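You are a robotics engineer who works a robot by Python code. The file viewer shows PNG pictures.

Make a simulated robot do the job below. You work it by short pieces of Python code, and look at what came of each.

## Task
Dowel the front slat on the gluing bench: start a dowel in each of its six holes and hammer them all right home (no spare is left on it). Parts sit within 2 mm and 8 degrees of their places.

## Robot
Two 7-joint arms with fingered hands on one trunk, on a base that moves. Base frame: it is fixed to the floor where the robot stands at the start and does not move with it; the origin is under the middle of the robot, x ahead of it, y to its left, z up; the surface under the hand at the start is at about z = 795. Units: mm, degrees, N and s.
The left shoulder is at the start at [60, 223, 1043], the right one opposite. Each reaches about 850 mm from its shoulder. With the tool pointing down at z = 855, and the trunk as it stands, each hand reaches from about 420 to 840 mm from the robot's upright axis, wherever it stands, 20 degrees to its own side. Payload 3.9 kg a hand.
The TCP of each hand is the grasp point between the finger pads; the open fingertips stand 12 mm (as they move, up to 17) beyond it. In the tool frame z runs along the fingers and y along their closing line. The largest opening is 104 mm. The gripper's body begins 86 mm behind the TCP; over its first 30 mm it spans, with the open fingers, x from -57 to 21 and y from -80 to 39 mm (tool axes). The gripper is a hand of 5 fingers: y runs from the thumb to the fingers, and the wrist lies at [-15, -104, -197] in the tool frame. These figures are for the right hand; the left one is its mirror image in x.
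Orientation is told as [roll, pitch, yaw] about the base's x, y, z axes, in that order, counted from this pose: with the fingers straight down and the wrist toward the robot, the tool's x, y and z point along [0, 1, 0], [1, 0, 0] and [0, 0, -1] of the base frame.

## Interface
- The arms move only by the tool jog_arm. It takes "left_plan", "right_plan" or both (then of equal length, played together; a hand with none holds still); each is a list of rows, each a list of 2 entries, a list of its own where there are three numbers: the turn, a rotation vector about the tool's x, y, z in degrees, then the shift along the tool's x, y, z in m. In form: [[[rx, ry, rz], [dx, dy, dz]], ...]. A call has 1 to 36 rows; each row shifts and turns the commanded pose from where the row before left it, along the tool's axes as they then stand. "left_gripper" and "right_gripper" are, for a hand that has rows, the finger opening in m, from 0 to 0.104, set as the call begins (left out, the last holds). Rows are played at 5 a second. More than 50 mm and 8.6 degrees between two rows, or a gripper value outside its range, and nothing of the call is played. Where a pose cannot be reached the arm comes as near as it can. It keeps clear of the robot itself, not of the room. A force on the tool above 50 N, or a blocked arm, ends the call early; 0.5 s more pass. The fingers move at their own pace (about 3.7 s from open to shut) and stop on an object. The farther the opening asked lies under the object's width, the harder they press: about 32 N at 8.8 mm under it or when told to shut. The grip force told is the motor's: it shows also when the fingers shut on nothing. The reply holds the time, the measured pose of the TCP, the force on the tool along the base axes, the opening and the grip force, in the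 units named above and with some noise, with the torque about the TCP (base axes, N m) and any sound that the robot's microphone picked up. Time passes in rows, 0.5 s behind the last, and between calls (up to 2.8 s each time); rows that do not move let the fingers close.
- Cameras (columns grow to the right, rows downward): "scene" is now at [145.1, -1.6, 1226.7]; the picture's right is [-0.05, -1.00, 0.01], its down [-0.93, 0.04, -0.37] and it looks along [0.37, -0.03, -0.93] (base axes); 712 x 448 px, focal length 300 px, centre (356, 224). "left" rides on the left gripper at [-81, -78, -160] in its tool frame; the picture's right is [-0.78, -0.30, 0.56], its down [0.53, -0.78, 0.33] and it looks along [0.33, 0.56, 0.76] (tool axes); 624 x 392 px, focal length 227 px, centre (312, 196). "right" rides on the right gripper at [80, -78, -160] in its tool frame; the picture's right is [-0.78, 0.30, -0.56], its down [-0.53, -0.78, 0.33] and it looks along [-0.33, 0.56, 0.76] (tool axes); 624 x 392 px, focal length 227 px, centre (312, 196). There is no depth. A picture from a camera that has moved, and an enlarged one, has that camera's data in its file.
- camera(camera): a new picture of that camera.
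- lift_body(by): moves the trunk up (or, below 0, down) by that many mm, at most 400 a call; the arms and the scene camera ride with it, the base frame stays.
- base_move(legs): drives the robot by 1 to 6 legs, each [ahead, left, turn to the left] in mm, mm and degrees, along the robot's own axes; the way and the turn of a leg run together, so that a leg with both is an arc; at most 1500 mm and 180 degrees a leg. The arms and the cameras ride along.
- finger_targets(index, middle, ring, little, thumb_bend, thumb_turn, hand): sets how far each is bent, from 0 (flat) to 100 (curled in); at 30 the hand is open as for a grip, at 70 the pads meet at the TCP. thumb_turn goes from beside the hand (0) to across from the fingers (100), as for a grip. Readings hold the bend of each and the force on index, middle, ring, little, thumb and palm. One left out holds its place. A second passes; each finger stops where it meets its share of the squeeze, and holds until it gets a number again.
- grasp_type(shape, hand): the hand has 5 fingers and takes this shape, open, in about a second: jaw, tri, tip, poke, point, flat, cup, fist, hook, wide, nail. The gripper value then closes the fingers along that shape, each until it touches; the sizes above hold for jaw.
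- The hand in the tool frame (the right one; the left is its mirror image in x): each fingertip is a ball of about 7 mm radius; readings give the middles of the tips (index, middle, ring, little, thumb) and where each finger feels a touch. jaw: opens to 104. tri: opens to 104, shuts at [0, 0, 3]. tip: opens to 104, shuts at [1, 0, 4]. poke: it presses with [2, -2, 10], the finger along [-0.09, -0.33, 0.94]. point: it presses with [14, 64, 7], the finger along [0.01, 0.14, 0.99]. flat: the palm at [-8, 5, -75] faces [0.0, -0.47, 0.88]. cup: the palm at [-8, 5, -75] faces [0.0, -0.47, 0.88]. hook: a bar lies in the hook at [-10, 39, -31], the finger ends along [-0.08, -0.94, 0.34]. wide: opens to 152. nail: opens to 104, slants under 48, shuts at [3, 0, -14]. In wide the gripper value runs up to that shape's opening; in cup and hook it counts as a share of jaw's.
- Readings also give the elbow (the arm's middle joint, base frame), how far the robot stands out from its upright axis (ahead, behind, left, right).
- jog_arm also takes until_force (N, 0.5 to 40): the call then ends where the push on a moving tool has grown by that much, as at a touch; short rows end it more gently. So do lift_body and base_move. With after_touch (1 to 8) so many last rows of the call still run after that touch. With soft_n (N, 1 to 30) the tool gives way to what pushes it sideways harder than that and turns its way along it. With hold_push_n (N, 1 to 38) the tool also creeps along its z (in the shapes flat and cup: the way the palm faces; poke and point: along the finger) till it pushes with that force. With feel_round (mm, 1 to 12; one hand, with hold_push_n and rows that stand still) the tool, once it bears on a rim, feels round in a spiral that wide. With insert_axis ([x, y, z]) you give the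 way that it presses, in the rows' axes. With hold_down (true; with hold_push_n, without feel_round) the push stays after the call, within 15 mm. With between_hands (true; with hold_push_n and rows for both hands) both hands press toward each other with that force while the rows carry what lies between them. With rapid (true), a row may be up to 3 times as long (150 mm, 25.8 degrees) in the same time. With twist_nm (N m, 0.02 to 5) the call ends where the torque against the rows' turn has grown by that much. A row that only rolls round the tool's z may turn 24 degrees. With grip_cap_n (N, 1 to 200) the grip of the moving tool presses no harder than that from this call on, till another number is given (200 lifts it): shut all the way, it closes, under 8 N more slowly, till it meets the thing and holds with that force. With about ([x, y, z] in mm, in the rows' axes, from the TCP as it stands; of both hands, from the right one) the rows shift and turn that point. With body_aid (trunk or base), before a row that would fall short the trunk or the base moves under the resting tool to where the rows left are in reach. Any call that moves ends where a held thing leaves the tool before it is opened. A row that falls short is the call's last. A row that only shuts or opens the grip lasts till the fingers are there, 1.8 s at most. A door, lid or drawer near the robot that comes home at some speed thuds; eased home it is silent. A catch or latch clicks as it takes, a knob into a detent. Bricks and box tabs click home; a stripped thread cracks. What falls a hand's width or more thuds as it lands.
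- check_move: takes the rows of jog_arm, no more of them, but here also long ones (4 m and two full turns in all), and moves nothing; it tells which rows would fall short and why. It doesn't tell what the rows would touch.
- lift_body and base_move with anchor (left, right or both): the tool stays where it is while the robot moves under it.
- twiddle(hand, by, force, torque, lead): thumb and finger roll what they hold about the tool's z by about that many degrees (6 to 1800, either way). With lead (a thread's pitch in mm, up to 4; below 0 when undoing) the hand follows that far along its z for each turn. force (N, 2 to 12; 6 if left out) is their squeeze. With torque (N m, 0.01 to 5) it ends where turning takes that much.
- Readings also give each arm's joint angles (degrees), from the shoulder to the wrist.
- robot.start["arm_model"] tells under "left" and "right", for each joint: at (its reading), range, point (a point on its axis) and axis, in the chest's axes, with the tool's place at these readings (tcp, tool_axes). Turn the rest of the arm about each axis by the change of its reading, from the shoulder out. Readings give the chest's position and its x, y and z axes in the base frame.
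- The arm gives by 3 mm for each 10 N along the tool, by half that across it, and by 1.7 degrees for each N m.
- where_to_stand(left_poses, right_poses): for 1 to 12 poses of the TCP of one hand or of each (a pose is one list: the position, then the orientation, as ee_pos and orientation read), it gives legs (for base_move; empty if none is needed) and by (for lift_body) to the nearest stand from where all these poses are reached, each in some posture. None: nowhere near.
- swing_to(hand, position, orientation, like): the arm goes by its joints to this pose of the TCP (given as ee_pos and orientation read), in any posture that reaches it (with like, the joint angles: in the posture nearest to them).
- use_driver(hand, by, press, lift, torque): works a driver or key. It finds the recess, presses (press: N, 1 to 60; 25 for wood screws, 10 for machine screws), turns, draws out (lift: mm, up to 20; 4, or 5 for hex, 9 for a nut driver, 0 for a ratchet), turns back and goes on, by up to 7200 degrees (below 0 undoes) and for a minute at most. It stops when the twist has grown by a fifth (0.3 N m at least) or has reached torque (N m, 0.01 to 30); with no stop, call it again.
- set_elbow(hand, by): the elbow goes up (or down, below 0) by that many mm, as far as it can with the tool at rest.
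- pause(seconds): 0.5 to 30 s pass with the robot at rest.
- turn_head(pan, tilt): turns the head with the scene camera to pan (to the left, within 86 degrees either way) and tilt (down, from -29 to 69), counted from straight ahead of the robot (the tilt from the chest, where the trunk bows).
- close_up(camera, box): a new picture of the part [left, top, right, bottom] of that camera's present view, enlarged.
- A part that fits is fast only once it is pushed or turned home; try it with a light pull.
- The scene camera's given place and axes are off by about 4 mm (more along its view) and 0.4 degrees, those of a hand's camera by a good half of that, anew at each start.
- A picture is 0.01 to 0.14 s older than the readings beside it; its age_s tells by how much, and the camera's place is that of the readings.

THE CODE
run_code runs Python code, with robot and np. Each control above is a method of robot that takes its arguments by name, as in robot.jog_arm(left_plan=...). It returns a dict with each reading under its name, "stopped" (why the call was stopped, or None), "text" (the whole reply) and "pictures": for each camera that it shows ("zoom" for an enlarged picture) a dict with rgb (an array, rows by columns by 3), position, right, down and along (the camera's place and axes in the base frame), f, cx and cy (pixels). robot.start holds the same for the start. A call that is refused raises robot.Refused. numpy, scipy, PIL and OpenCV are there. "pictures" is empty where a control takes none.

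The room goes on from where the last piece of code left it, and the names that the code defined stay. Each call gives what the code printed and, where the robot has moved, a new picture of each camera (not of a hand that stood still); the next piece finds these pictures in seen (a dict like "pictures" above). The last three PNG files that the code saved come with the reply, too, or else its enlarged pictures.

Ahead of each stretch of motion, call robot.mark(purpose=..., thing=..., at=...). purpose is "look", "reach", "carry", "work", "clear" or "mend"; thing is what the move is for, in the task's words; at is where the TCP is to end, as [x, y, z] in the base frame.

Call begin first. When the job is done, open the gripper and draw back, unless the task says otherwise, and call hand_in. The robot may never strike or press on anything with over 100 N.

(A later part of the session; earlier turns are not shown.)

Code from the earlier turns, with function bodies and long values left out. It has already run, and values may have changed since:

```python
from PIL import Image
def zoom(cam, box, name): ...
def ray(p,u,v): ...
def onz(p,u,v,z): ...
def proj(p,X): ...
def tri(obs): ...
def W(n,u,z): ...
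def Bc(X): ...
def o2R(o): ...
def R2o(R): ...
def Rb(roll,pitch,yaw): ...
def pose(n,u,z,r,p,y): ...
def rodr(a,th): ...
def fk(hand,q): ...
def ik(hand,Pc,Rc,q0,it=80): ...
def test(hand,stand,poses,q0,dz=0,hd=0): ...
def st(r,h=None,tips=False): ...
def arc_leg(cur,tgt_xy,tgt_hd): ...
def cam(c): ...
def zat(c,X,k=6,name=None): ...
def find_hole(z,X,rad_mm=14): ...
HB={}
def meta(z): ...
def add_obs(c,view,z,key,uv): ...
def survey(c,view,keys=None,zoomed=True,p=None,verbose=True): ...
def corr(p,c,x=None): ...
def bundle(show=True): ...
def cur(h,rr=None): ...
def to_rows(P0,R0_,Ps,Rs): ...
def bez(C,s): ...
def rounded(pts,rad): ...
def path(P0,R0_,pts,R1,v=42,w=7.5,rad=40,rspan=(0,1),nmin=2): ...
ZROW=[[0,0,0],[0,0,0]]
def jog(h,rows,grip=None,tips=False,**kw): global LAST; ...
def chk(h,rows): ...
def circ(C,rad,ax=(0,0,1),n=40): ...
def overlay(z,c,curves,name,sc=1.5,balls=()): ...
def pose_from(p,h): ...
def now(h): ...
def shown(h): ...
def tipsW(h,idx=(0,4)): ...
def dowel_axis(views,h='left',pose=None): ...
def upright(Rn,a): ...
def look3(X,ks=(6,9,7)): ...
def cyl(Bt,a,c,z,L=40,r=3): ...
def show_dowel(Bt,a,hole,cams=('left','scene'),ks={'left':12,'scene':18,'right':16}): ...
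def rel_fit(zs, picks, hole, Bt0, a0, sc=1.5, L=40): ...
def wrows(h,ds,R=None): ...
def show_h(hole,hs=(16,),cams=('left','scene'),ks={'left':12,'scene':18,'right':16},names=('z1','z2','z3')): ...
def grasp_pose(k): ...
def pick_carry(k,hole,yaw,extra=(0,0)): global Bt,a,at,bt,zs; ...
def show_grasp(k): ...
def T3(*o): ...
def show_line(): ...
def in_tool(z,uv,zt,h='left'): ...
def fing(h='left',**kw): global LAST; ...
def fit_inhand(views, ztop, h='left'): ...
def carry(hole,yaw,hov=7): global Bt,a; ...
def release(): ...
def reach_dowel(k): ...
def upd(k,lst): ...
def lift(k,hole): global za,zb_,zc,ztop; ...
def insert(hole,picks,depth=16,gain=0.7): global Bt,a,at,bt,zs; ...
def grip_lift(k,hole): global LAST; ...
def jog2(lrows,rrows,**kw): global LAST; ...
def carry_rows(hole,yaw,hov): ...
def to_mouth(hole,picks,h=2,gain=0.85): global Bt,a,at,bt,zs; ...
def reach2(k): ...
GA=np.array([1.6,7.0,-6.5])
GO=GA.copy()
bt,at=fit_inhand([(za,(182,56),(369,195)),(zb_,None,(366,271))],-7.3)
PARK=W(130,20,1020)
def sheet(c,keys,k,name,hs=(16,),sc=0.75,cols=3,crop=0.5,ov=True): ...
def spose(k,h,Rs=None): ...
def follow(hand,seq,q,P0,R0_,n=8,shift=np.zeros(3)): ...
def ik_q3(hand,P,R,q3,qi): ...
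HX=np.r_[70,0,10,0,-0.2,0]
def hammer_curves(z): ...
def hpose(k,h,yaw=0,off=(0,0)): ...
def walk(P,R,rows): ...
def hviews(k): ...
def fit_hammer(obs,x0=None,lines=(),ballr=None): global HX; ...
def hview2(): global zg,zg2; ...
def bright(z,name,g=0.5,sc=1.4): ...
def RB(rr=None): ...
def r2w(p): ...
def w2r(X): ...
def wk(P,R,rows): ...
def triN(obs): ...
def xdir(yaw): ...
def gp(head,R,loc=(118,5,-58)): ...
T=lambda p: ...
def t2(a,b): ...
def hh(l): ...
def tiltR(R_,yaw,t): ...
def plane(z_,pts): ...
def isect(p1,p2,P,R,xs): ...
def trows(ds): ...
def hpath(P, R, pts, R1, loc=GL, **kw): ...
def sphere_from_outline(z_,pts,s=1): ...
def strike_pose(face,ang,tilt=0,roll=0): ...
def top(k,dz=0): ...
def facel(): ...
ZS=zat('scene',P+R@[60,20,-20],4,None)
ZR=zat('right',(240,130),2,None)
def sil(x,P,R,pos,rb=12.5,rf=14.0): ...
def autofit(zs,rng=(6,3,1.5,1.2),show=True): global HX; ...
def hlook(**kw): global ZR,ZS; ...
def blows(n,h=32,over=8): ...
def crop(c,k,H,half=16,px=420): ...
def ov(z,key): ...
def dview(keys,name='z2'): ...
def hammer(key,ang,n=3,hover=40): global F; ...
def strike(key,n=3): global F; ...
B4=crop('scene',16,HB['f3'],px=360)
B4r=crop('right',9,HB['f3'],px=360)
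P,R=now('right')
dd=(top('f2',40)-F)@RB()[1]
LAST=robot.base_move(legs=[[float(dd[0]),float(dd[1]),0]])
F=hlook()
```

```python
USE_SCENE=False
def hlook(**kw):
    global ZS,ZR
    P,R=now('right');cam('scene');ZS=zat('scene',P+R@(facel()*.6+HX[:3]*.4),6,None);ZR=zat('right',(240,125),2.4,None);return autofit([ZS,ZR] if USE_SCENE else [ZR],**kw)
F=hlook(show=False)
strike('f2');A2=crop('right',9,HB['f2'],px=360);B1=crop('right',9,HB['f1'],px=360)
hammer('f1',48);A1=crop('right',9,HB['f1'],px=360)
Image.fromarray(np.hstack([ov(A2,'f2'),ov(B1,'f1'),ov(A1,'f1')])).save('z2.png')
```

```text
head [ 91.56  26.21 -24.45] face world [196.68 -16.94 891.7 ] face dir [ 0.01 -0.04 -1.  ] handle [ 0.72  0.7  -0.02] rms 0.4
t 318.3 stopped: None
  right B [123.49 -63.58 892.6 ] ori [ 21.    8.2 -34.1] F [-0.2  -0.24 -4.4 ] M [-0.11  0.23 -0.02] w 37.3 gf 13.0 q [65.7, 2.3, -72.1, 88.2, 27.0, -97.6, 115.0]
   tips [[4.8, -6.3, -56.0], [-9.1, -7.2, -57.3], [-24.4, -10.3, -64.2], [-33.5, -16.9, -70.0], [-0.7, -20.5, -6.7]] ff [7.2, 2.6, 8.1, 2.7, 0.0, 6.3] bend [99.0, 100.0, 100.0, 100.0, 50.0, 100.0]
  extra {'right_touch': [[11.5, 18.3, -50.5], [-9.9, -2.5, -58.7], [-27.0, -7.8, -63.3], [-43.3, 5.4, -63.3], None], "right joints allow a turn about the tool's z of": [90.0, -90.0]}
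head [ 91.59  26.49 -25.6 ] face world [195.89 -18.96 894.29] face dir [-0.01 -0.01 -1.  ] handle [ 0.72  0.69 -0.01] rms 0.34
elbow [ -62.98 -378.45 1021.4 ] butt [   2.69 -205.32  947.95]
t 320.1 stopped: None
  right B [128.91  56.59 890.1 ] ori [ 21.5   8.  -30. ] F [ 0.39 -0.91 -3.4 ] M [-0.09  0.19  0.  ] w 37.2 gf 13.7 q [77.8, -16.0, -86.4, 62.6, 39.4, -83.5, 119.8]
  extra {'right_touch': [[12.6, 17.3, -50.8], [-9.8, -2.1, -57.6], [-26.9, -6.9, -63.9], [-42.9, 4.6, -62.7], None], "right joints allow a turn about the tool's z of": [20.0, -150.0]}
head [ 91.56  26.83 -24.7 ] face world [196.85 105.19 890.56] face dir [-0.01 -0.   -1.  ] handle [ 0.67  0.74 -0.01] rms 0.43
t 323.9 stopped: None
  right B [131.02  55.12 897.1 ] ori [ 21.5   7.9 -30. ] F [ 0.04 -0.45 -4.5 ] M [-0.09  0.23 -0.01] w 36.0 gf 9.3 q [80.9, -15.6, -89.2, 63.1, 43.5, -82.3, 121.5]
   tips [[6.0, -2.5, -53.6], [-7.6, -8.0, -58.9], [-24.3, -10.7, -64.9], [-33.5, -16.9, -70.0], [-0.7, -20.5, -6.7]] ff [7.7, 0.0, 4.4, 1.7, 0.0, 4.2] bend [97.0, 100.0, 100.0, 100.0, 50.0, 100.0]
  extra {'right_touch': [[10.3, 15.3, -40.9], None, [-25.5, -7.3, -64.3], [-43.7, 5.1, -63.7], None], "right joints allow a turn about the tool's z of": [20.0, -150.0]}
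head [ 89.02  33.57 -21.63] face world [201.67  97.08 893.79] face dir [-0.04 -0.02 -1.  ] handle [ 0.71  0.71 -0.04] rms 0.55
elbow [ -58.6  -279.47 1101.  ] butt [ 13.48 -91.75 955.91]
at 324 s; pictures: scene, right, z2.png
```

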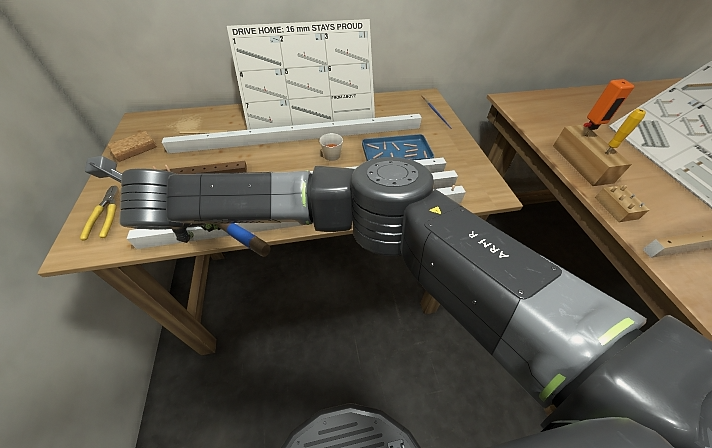

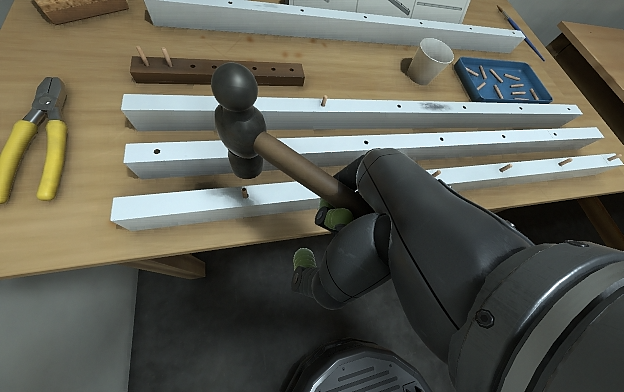

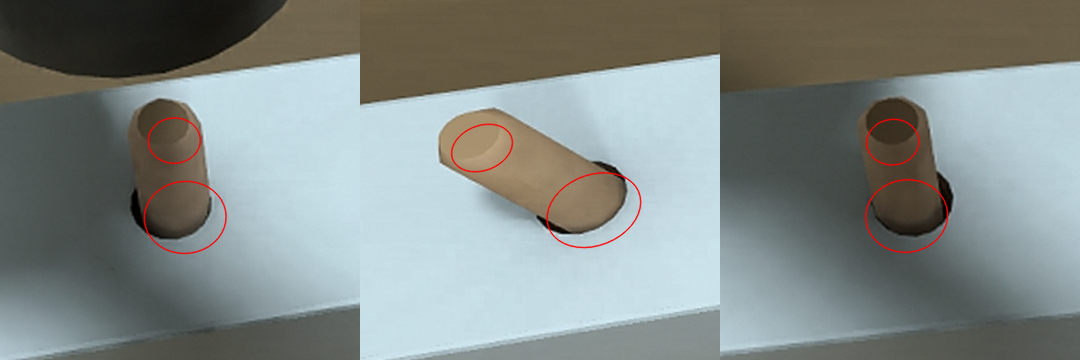

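```python
print(GA,GO,at,Bc(PARK))
P,R=now('right');P1,R1=strike_pose(top('f4',70),45)
rr=hpath(P,R,[top('f1',65)+W(0,-60,0),top('f4',70)],R1,loc=facel(),v=40,w=5)
PL,RL=now('left');RT=Rb(0,0,0);GT=np.r_[GA[:2],-1.5];Pg=top('f1')-RT@GT;Pa=Pg+RT@[0,2,0]
lr=path(PL,RL,[Pa+W(-20,30,110),Pa+[0,0,22]],RT,v=32,rad=50,rspan=(0,.8))
robot.mark(purpose='reach',thing='dowel in the front slat',at=Pg.tolist())
print(len(lr),len(rr));jog2(lr,rr)
fing('left',thumb_bend=64)
PL,RL=shown('left');print('dowel in tool',RL.T@(top('f1')-PL))
cam('scene');show_h(HB['f1'],ks={'left':6,'scene':12});
```

```text
[ 1.6  7.  -6.5] [ 1.6  7.  -6.5] [-0.   -0.3   0.96] [ 130.   20. 1020.]
16 12
t 328.5 stopped: None
  left B [186.38 102.63 874.2 ] ori [ 0.2  0.1 -0.1] F [-0.22 -0.56  0.2 ] M [-0.    0.04  0.03] w 12.2 gf 0.1 q [48.7, 40.7, -40.7, 94.2, 37.9, -75.6, 32.8]
   tips [[-1.4, 18.2, 5.8], [11.2, 6.7, 4.6], [25.4, -7.2, -55.0], [36.7, -7.8, -62.1], [1.6, -8.5, 3.1]] ff [0.0, 0.1, 0.1, 0.1, 0.0, 0.1] bend [59.0, 70.0, 95.0, 96.0, 69.0, 100.0]
  right B [ 128.92 -319.37  921.3 ] ori [ 23.6   6.8 -29.7] F [-0.24 -0.34 -3.6 ] M [-0.06  0.2  -0.03] w 36.2 gf 10.3 q [81.0, 50.5, -86.4, 115.4, 46.4, -73.0, 110.6]
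   tips [[5.8, -4.7, -53.8], [-8.8, -7.2, -57.5], [-25.3, -10.4, -64.2], [-33.5, -16.9, -70.0], [-0.7, -20.5, -6.7]] ff [7.0, 0.7, 6.6, 2.2, 0.0, 5.0] bend [97.0, 100.0, 100.0, 100.0, 50.0, 100.0]
  extra {'right_touch': [[9.6, 13.7, -40.9], [-9.9, -0.8, -59.1], [-28.3, -9.0, -63.8], [-42.7, 5.5, -62.4], None], "left joints allow a turn about the tool's z of": [110.0, -70.0], "right joints allow a turn about the tool's z of": [90.0, -60.0]}
t 329.6 stopped: None
  left B [186.48 102.59 874.5 ] ori [ 0.2  0.1 -0.1] F [ 0.26  0.65 -0.4 ] M [-0.04  0.03  0.01] w 18.7 gf 0.0 q [48.7, 40.7, -40.7, 94.2, 37.9, -75.6, 32.8]
   tips [[-1.4, 18.2, 5.8], [11.2, 6.7, 4.6], [25.4, -7.2, -55.0], [36.7, -7.8, -62.1], [0.4, -16.3, 2.5]] ff [0.1, 0.0, 0.0, 0.1, 0.1, 0.0] bend [59.0, 70.0, 95.0, 96.0, 65.0, 100.0]
  extra {'left_mean force': [-0.07, -0.07, 0.0], 'right_mean force': [0.12, 0.04, -4.07], 'right_touch': [[9.3, 10.0, -42.8], [-11.9, -2.5, -56.6], [-27.2, -6.8, -60.5], [-43.0, 4.9, -63.5], None]}
  now [187.69 102.96 874.97] [ 0.1   0.17 -0.11]
dowel in tool [ 0.81  9.3  22.65]
at 330 s; pictures: scene, right, left, z1.png, z2.png
```

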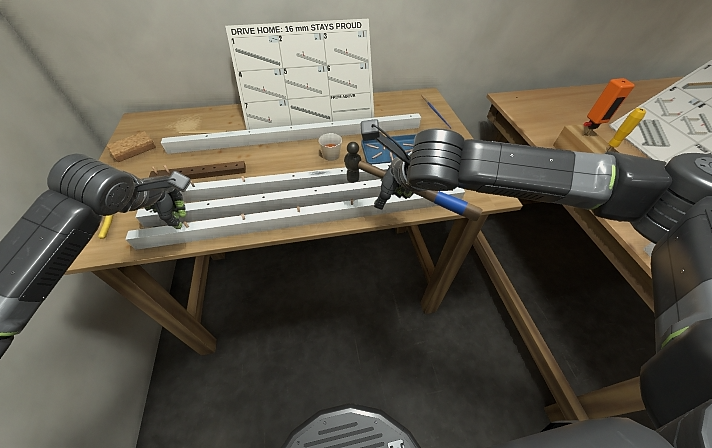

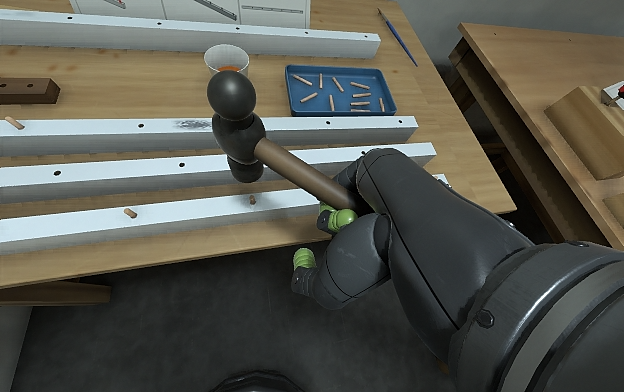

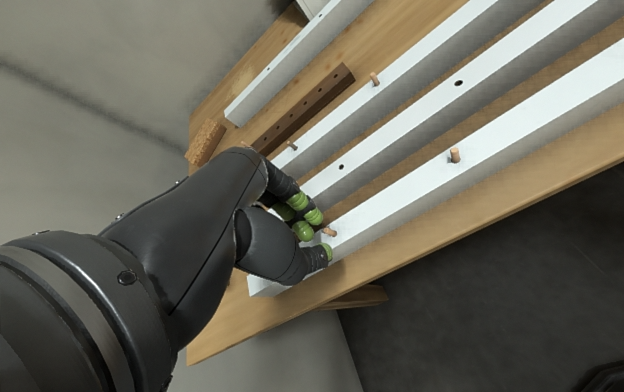

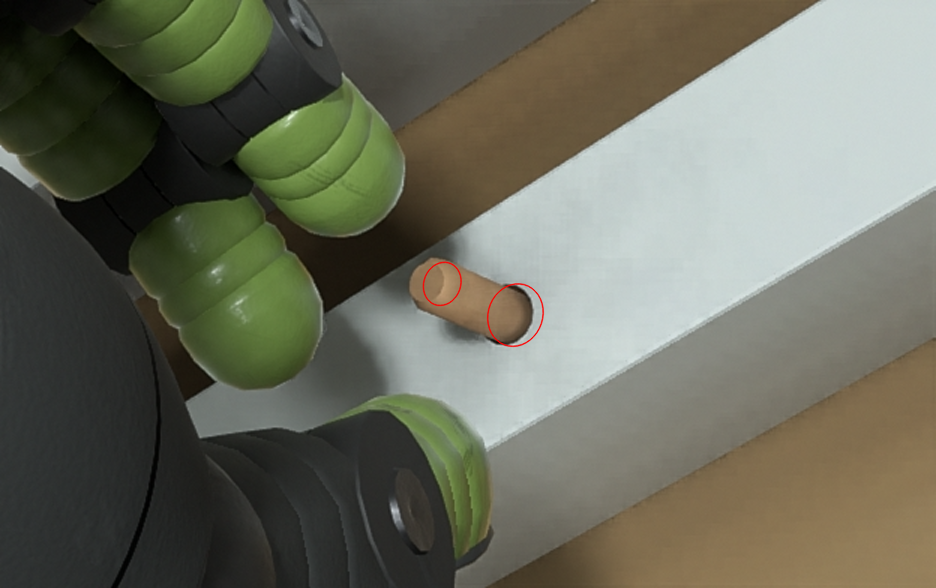

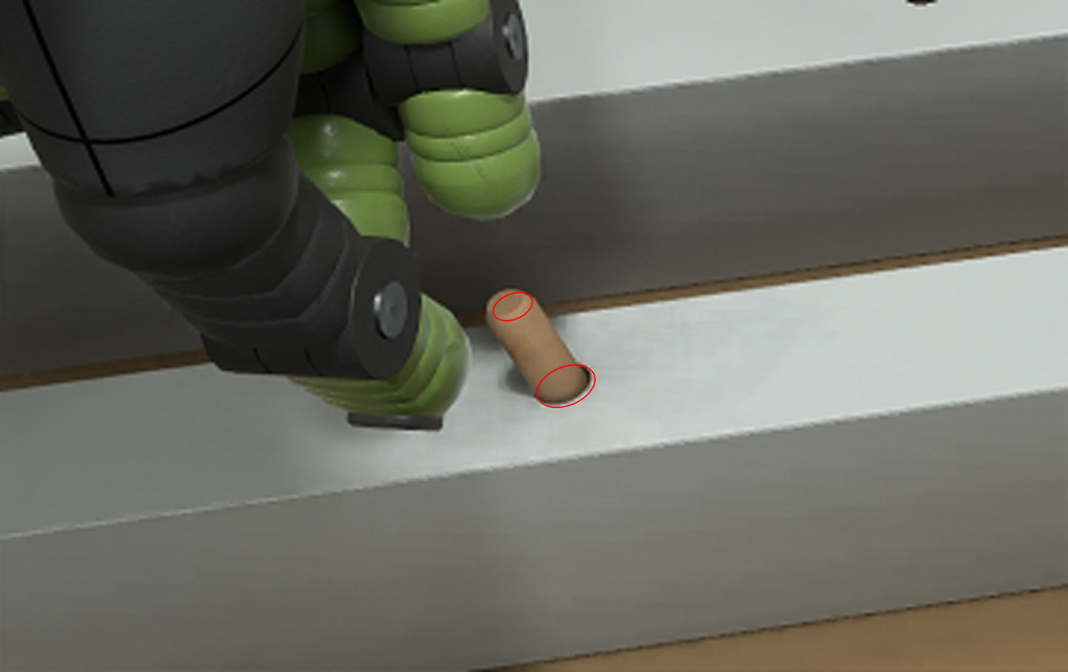

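```python
rows=trows([[0,3,3],[0,2.5,6],[0,0,7],[0,-1,5],[0,-1.5,2.5],[0,-.8,.5]])
jog('left',rows,tips=True)
PL,RL=shown('left');print('dowel in tool',RL.T@(top('f1')-PL))
fing('left',thumb_bend=73.1)
ff=LAST['left_finger forces']
if not(ff[4]>0.8 and ff[0]+ff[1]>1.2):
    LAST=robot.pause(seconds=0.8);st(LAST,'left',True)
cam('left');cam('scene');show_h(HB['f1'],ks={'left':6,'scene':12});
```

```text
t 331.3 stopped: None
  left B [190.47 102.63 851.6 ] ori [ 0.2  0.  -0.1] F [ 0.21 -0.3   0.2 ] M [0.02 0.02 0.02] w 18.7 gf 0.0 q [46.9, 39.7, -41.4, 91.7, 36.2, -72.2, 32.5]
   tips [[-1.4, 18.2, 5.8], [11.2, 6.7, 4.6], [25.4, -7.2, -55.0], [36.7, -7.8, -62.1], [0.4, -16.3, 2.5]] ff [0.0, 0.0, 0.0, 0.1, 0.0, 0.0] bend [59.0, 70.0, 95.0, 96.0, 65.0, 100.0]
  extra {'right_touch': [[8.6, 10.2, -43.4], [-9.9, -2.7, -59.6], [-27.1, -7.2, -61.5], [-44.1, 5.0, -63.3], None], "left joints allow a turn about the tool's z of": [110.0, -130.0]}
  now [191.81 102.35 849.23] [ 0.09  0.03 -0.05]
dowel in tool [ 1.45  5.12 -3.07]
t 332.7 stopped: None
  left B [190.3  103.02 851.4 ] ori [ 0.2  0.1 -0.1] F [-0.78  0.2  -0.1 ] M [-0.    0.02  0.02] w 5.5 gf 0.7 q [46.9, 39.7, -41.4, 91.7, 36.3, -72.2, 32.5]
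   tips [[-1.4, 18.2, 5.8], [11.2, 6.7, 4.6], [25.4, -7.2, -55.0], [36.7, -7.8, -62.1], [-1.0, -1.8, 0.8]] ff [0.0, 0.1, 0.0, 0.0, 0.8, 0.1] bend [59.0, 70.0, 95.0, 96.0, 73.0, 100.0]
  extra {'left_mean force': [0.06, -0.08, -0.09], 'left_touch': [None, None, None, None, [0.8, 4.6, 0.8]], 'right_mean force': [-0.16, -0.1, -4.17], 'right_touch': [[8.5, 10.4, -43.4], [-10.3, -1.6, -59.3], [-26.9, -7.2, -62.1], [-43.0, 5.6, -63.3], None]}
t 333.5 stopped: None
  left B [190.17 102.97 851.6 ] ori [ 0.2  0.1 -0.1] F [-1.03  1.48  0.4 ] M [-0.01 -0.02  0.  ] w 4.5 gf 0.7 q [46.9, 39.7, -41.3, 91.7, 36.3, -72.2, 32.5]
   tips [[-1.4, 18.2, 5.8], [11.2, 6.7, 4.6], [25.4, -7.2, -55.0], [36.7, -7.8, -62.1], [-0.3, -0.4, 1.1]] ff [0.0, 0.0, 0.0, 0.0, 1.1, 0.0] bend [59.0, 70.0, 95.0, 96.0, 73.0, 100.0]
  extra {'left_mean force': [-0.61, -0.41, -0.06], 'left_touch': [None, None, None, None, [1.3, 5.8, 1.7]], 'right_mean force': [0.02, 0.05, -4.39], 'right_touch': [[10.0, 10.0, -43.1], [-11.3, -2.1, -58.5], [-26.1, -6.5, -62.4], [-43.4, 4.6, -62.8], None]}
at 334 s; pictures: scene, left, z1.png, z2.png
```

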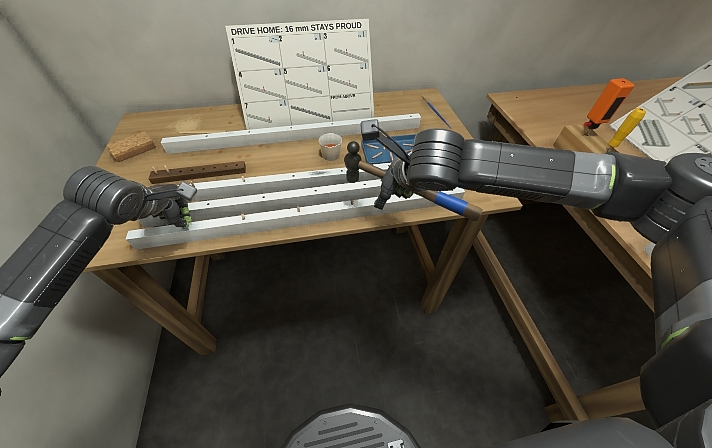

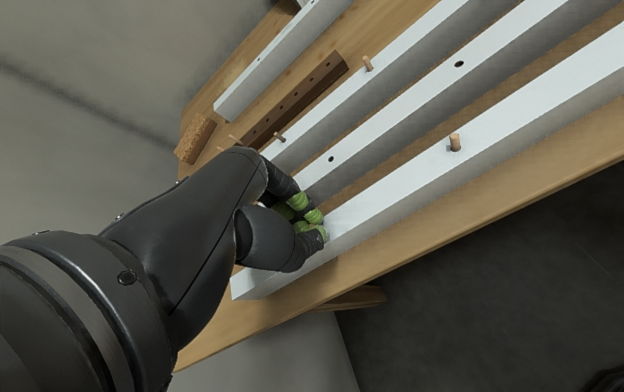

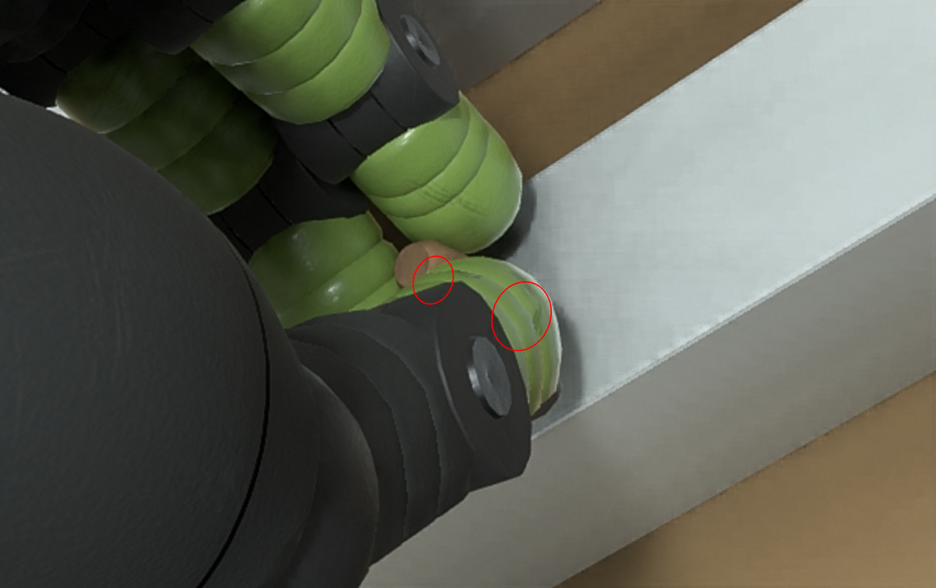

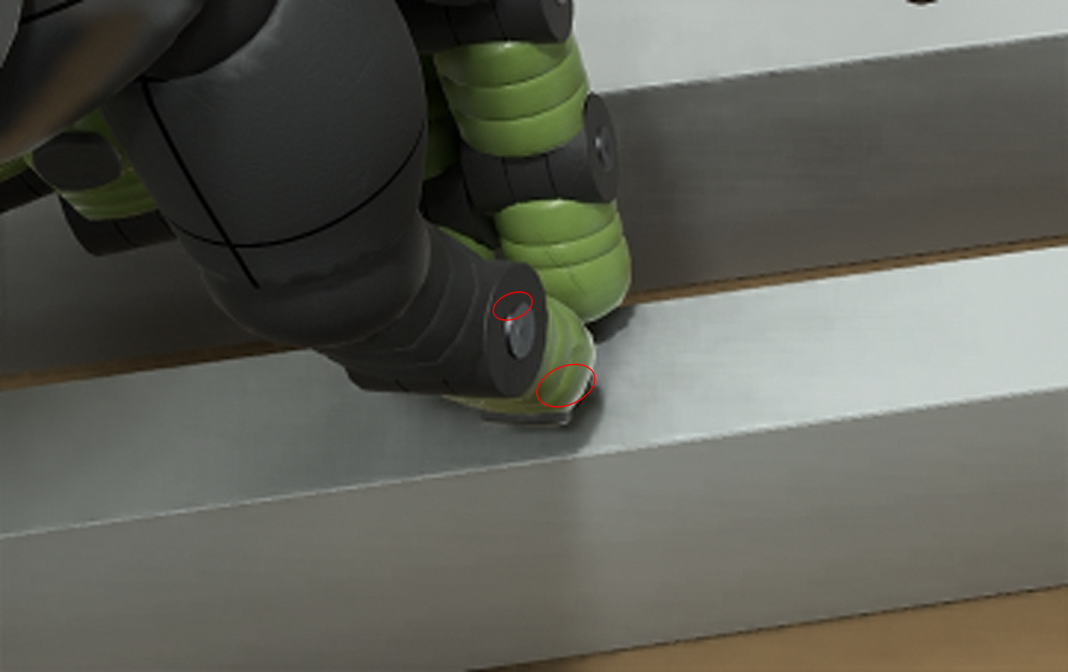

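```python
robot.mark(purpose='work',thing='light pull on the dowel',at=(PL+[0,0,5]).tolist())
jog('left',trows([[-.3,-.8,0],[-.2,-.6,0]]),tips=True)
jog('left',wrows('left',[[0,0,1.5],[0,0,1.5],[0,0,2]])+[ZROW]*2,tips=True)
cam('left');cam('scene');cam('right');show_h(HB['f1'],ks={'left':6,'scene':12});
```

```text
t 334.4 stopped: None
  left B [189.34 101.14 849.5 ] ori [ 0.2  0.1 -0.1] F [0.33 0.3  0.3 ] M [0.   0.   0.01] w 5.8 gf 0.1 q [46.7, 39.8, -41.3, 92.0, 36.2, -72.3, 32.6]
   tips [[-1.4, 18.2, 5.8], [11.2, 6.7, 4.6], [25.4, -7.2, -55.0], [36.7, -7.8, -62.1], [-1.3, -0.9, 1.1]] ff [0.1, 0.0, 0.1, 0.1, 0.1, 0.0] bend [59.0, 70.0, 95.0, 96.0, 73.0, 100.0]
  extra {'right_touch': [[8.8, 9.7, -43.3], [-11.4, -2.2, -59.2], [-25.7, -5.5, -61.9], [-42.6, 5.1, -62.7], None], "left joints allow a turn about the tool's z of": [110.0, -80.0]}
t 335.5 stopped: None
  left B [189.42 101.33 855.2 ] ori [ 0.2  0.  -0.1] F [-0.07 -0.19  0.2 ] M [ 0.01  0.04 -0.02] w 5.4 gf 0.0 q [47.2, 39.8, -41.2, 92.3, 36.5, -72.9, 32.6]
   tips [[-1.4, 18.2, 5.8], [11.2, 6.7, 4.6], [25.4, -7.2, -55.0], [36.7, -7.8, -62.1], [-1.3, -0.9, 1.1]] ff [0.1, 0.0, 0.0, 0.0, 0.1, 0.0] bend [59.0, 70.0, 95.0, 96.0, 73.0, 100.0]
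  extra {'left_mean force': [-0.18, -0.27, -0.26], 'right_mean force': [0.28, 0.01, -4.2], 'right_touch': [[9.1, 9.2, -43.2], [-10.6, -2.3, -59.0], [-25.5, -6.2, -62.0], [-43.7, 5.2, -61.8], None], "left joints allow a turn about the tool's z of": [110.0, -80.0]}
at 336 s; pictures: scene, left, z1.png, z2.png
```

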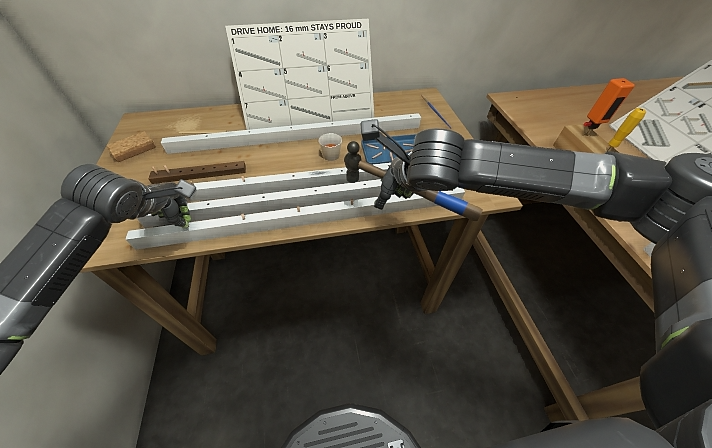

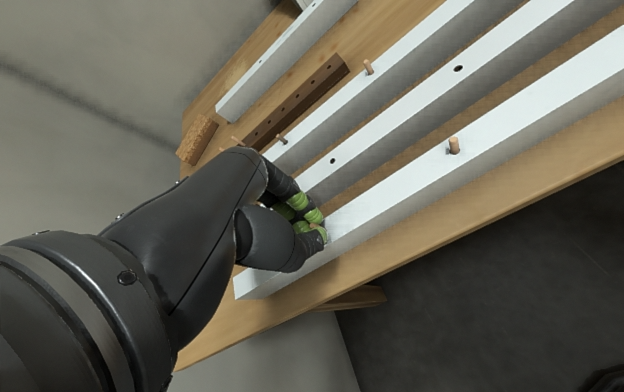

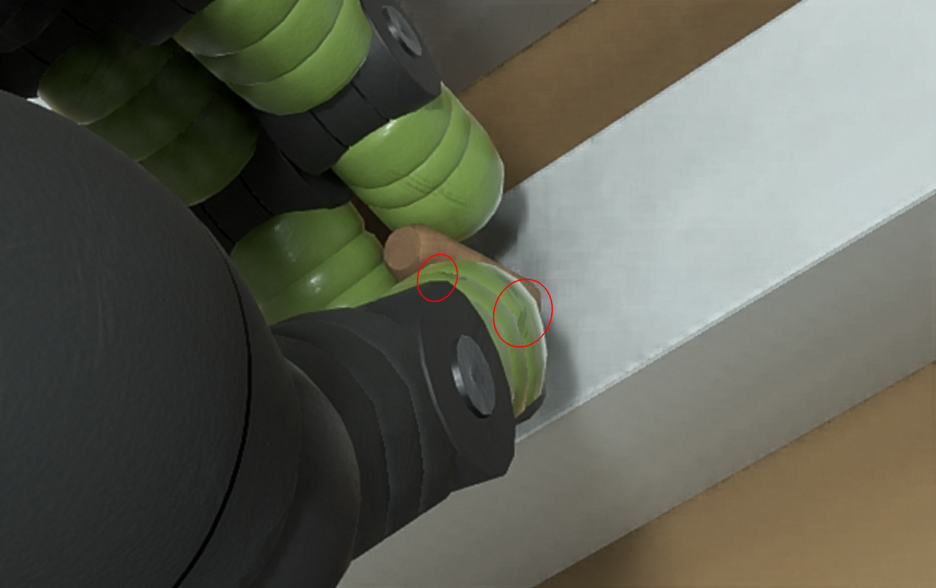

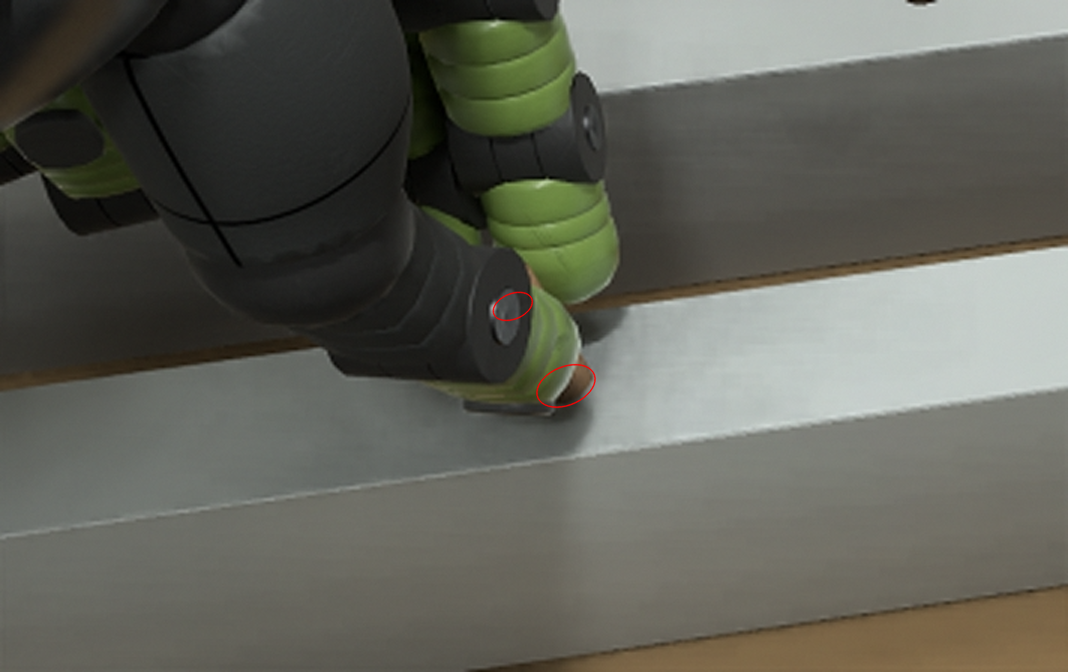

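```python
jog('left',wrows('left',[[0,0,-2.5],[0,0,-2]]))
PL,RL=now('left');robot.mark(purpose='clear',thing='dowel in the front slat',at=(PL+[0,0,28]).tolist())
fing('left',thumb_bend=64)
lr=trows([[0,2,-2],[0,1,-8],[0,0,-12],[0,0,-6]])
USE_SCENE=True;F=hlook(show=False)
P,R=now('right');P1,R1=strike_pose(top('f3',50),45)
rr=hpath(P,R,[top('f3',50)],R1,loc=facel(),v=36,w=5)
robot.mark(purpose='carry',thing='hammer',at=P1.tolist())
jog2(lr,rr);F=hlook();dview(['f3','f1'])
```

```text
t 336.3 stopped: None
  left B [188.65 102.38 850.7 ] ori [ 0.2  0.1 -0.1] F [ 0.24 -0.2   0.2 ] M [0.01 0.03 0.03] w 5.4 gf 0.3 q [46.7, 39.9, -41.2, 92.3, 36.2, -72.5, 32.7]
  extra {'right_touch': [[9.9, 9.8, -42.7], [-11.6, -1.8, -58.7], [-25.6, -6.5, -62.4], [-42.6, 5.4, -63.4], None], "left joints allow a turn about the tool's z of": [110.0, -80.0]}
t 337.2 stopped: None
  left B [188.76 102.12 851.  ] ori [ 0.2  0.1 -0.1] F [ 0.21 -0.3  -0.7 ] M [-0.01  0.05  0.05] w 17.1 gf 0.1 q [46.7, 39.9, -41.2, 92.3, 36.2, -72.5, 32.7]
   tips [[-1.4, 18.2, 5.8], [11.2, 6.7, 4.6], [25.4, -7.2, -55.0], [36.7, -7.8, -62.1], [1.2, -13.9, 3.1]] ff [0.0, 0.0, 0.1, 0.1, 0.0, 0.1] bend [59.0, 70.0, 95.0, 96.0, 65.0, 100.0]
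  extra {'left_mean force': [0.04, -0.16, 0.01], 'right_mean force': [-0.03, -0.09, -4.08], 'right_touch': [[9.4, 10.1, -43.3], [-11.1, -1.5, -58.5], [-26.0, -6.2, -61.7], [-43.4, 4.7, -63.6], None]}
head [ 86.88  25.73 -25.32] face world [ 193.66 -275.78  924.14] face dir [ 0.03  0.   -1.  ] handle [0.67 0.74 0.03] rms 0.25
t 339.5 stopped: None
  left B [190.88 101.5  878.4 ] ori [ 0.2  0.1 -0.1] F [ 0.02 -0.22  0.5 ] M [ 0.01 -0.   -0.03] w 19.1 gf 0.0 q [49.4, 39.9, -40.5, 93.5, 37.8, -76.1, 32.4]
   tips [[-1.4, 18.2, 5.8], [11.2, 6.7, 4.6], [25.4, -7.2, -55.0], [36.7, -7.8, -62.1], [0.9, -15.8, 3.1]] ff [0.0, 0.0, 0.1, 0.0, 0.1, 0.0] bend [59.0, 70.0, 95.0, 96.0, 65.0, 100.0]
  right B [ 133.05 -187.19  900.9 ] ori [ 22.5   7.9 -33. ] F [-0.56 -0.32 -3.9 ] M [-0.04  0.21  0.  ] w 39.2 gf 15.5 q [80.4, 26.6, -88.4, 105.1, 43.1, -83.7, 123.6]
   tips [[5.7, -5.9, -57.4], [-9.6, -6.6, -58.3], [-24.4, -8.6, -61.9], [-33.5, -16.9, -70.0], [-0.7, -20.5, -6.7]] ff [12.6, 2.8, 8.0, 2.0, 0.0, 5.9] bend [100.0, 100.0, 100.0, 100.0, 50.0, 100.0]
  extra {'right_touch': [[9.3, 10.0, -43.1], [-11.4, -2.0, -59.0], [-25.3, -6.1, -62.7], [-43.2, 4.9, -63.4], None], "left joints allow a turn about the tool's z of": [110.0, -70.0], "right joints allow a turn about the tool's z of": [80.0, -360.0]}
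head [ 86.68  24.38 -27.06] face world [ 199.27 -146.93  904.08] face dir [ 0.02 -0.   -1.  ] handle [0.7  0.71 0.01] rms 0.37
at 340 s; pictures: scene, right, left, z1.png, z2.png
```

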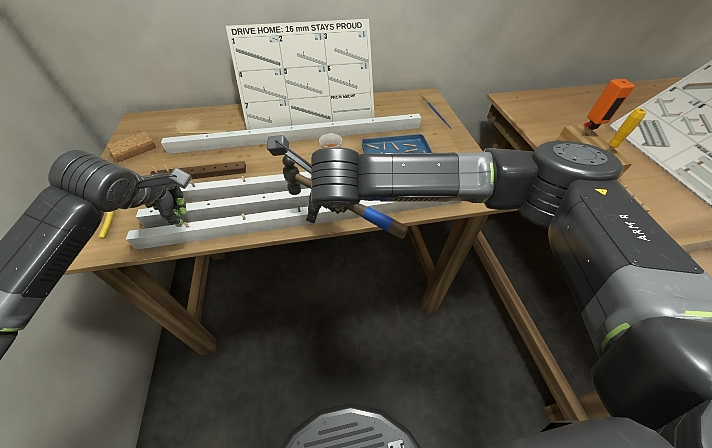

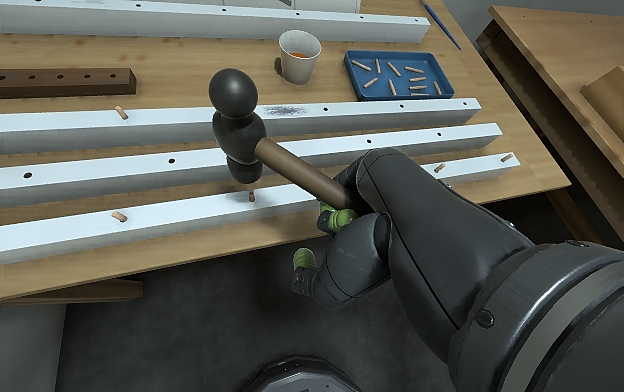

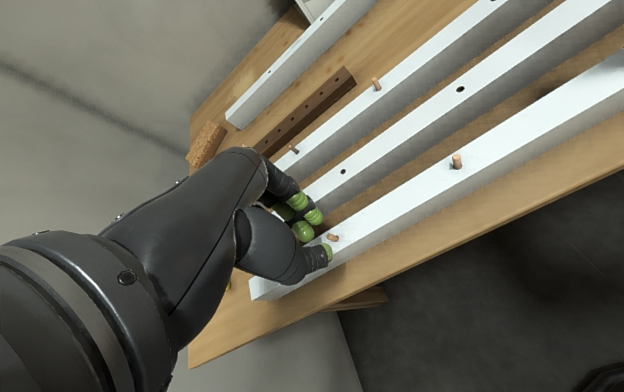

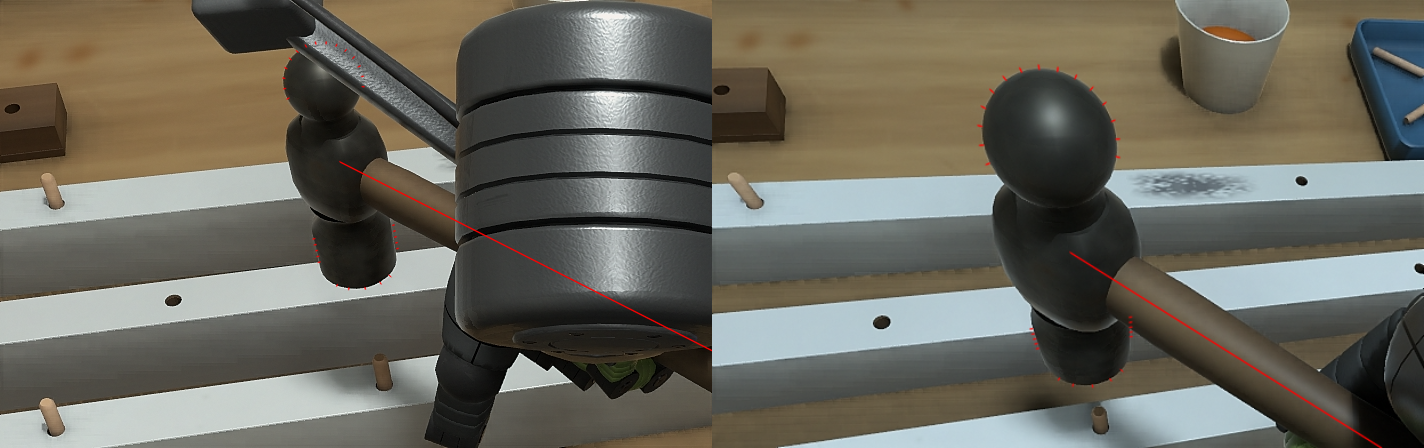

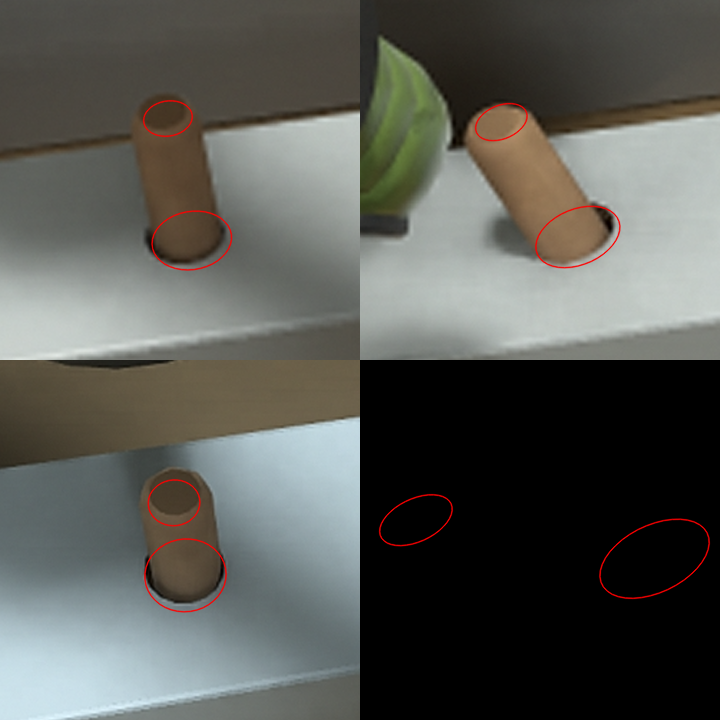

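```python
def strike2(key,n=2,L=112,over=20,end=45):
    global F
    h=L-over;d=top(key,h)-F;assert np.linalg.norm(d[:2])<14,d
    P,R=now('right');robot.mark(purpose='work',thing='dowel in the front slat',at=(P+d-[0,0,h-end]).tolist())
    ds=[d*.6,d*.4,[0,0,0]]
    for i in range(n): ds+=[[0,0,-L],[0,0,0]]+([[0,0,L*.4],[0,0,L*.4],[0,0,L*.2]] if i<n-1 else [[0,0,(end+over)*.6],[0,0,(end+over)*.4],[0,0,0]])
    rows=wrows('right',ds);c=robot.check_move(right_plan=rows)['text'];assert c.startswith('every row'),c
    jog('right',rows,tips=True,rapid=True);F=hlook()
strike2('f3');dview(['f3'])
```

```text
t 342.5 stopped: None
  right B [ 130.12 -187.    895.7 ] ori [ 22.5   8.1 -32.9] F [ 0.34 -0.24 -3.9 ] M [-0.05  0.18  0.01] w 40.0 gf 14.1 q [79.9, 26.7, -88.5, 105.2, 42.7, -83.6, 123.8]
   tips [[5.2, -4.6, -58.2], [-9.6, -6.6, -58.3], [-25.0, -10.4, -61.9], [-33.5, -16.9, -70.0], [-0.7, -20.5, -6.7]] ff [10.4, 3.9, 6.6, 2.7, 0.0, 4.7] bend [100.0, 100.0, 99.0, 100.0, 50.0, 100.0]
  extra {'right_touch': [[12.2, 17.8, -50.4], [-11.7, -0.7, -59.4], [-26.9, -6.9, -62.0], [-42.6, 5.1, -63.8], None], "right joints allow a turn about the tool's z of": [80.0, -360.0]}
head [ 86.95  24.7  -28.24] face world [ 198.41 -146.39  900.01] face dir [ 0.02  0.   -1.  ] handle [0.7  0.71 0.02] rms 0.3
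at 342 s; pictures: scene, right, z1.png, z2.png
```

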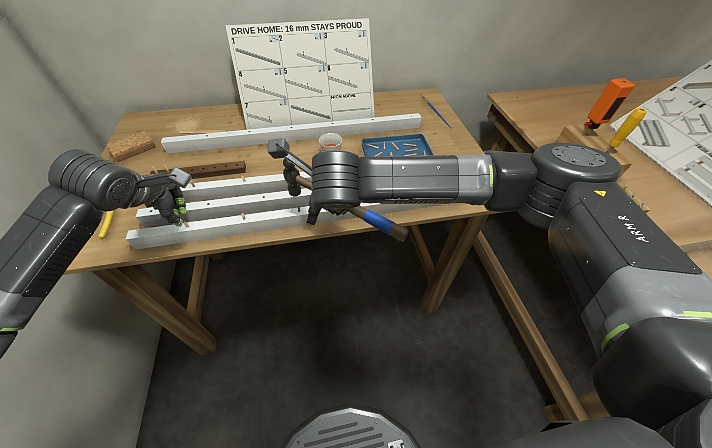

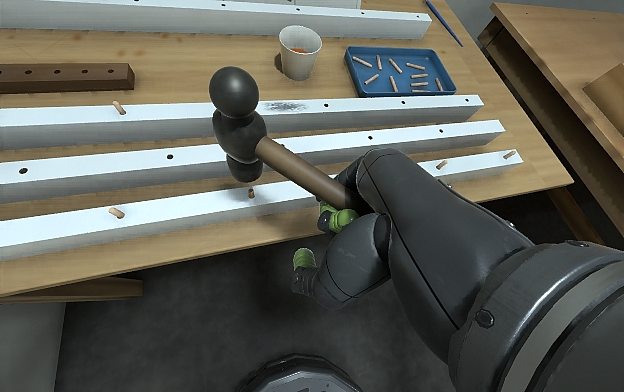

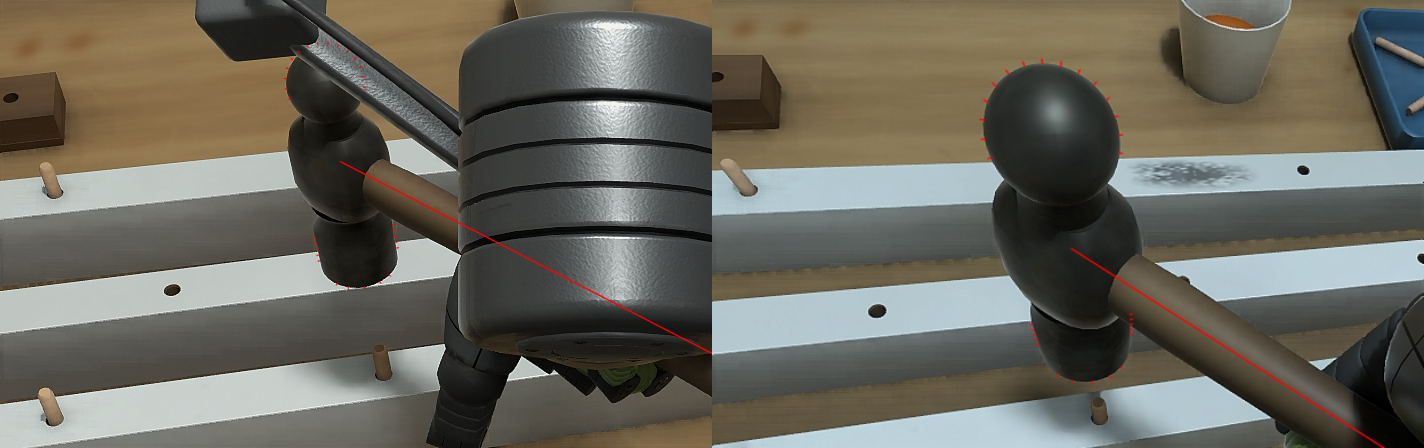

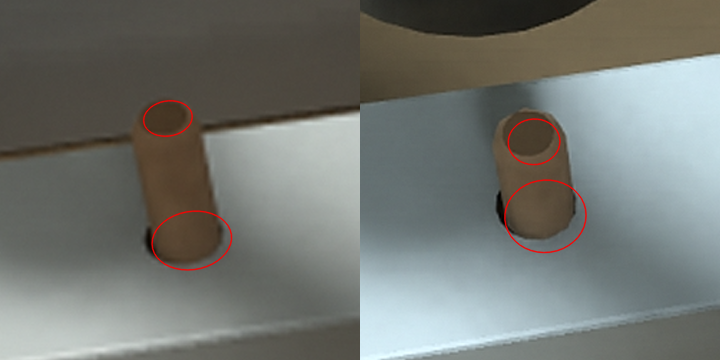

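```python
def dowel_tool(key,uv=None):
    PL,RL=now('left');return RL.T@(top(key)-PL)
PL,RL=shown('left');d=dowel_tool('f1');print(d)
robot.mark(purpose='work',thing='start the dowel firmly in hole 1',at=(top('f1')-RL@[11.2,6,11.6]).tolist())
mv=d-[11.2,6.0,17]
jog('left',trows([mv*.35,mv*.4,mv*.25]),grip_cap_n=200,tips=True)
PL,RL=shown('left');print(dowel_tool('f1'))
def show_tip(key,loc=(11.2,6.7,4.6)):
    PL,RL=now('left');cam('scene');c_=PL+RL@np.array(loc)
    for c,kk,nm in (('left',6,'z1'),('scene',12,'z2')):
        overlay(zat(c,top(key),kk),c,[circ(HB[key],3.5),circ(top(key),2.1),np.array([c_,c_-[0,0,28]])],nm,sc=1.2,balls=[c_])
show_tip('f1')
```

```text
now [191.86 100.97 877.41] [ 0.03  0.06 -0.03]
[ 2.82  5.1  25.11]
t 343.3 stopped: None
  left B [190.95  92.66 870.9 ] ori [ 0.2  0.1 -0.1] F [ 0.26  0.65 -0.7 ] M [ 0.01 -0.03  0.01] w 19.1 gf 0.2 q [48.8, 39.0, -41.0, 93.5, 36.6, -75.8, 33.3]
   tips [[-1.4, 18.2, 5.8], [11.2, 6.7, 4.6], [25.4, -7.2, -55.0], [36.7, -7.8, -62.1], [0.9, -15.8, 3.1]] ff [0.1, 0.0, 0.1, 0.1, 0.0, 0.0] bend [59.0, 70.0, 95.0, 96.0, 65.0, 100.0]
  extra {'right_touch': [[11.9, 18.2, -51.0], [-10.8, -2.2, -59.2], [-26.6, -7.4, -62.0], [-43.4, 4.9, -63.0], None], "left joints allow a turn about the tool's z of": [110.0, -70.0]}
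  now [191.    91.92 870.32] [ 0.06  0.23 -0.09]
[11.86  5.99 18.01]
at 343 s; pictures: scene, left, z1.png, z2.png
```

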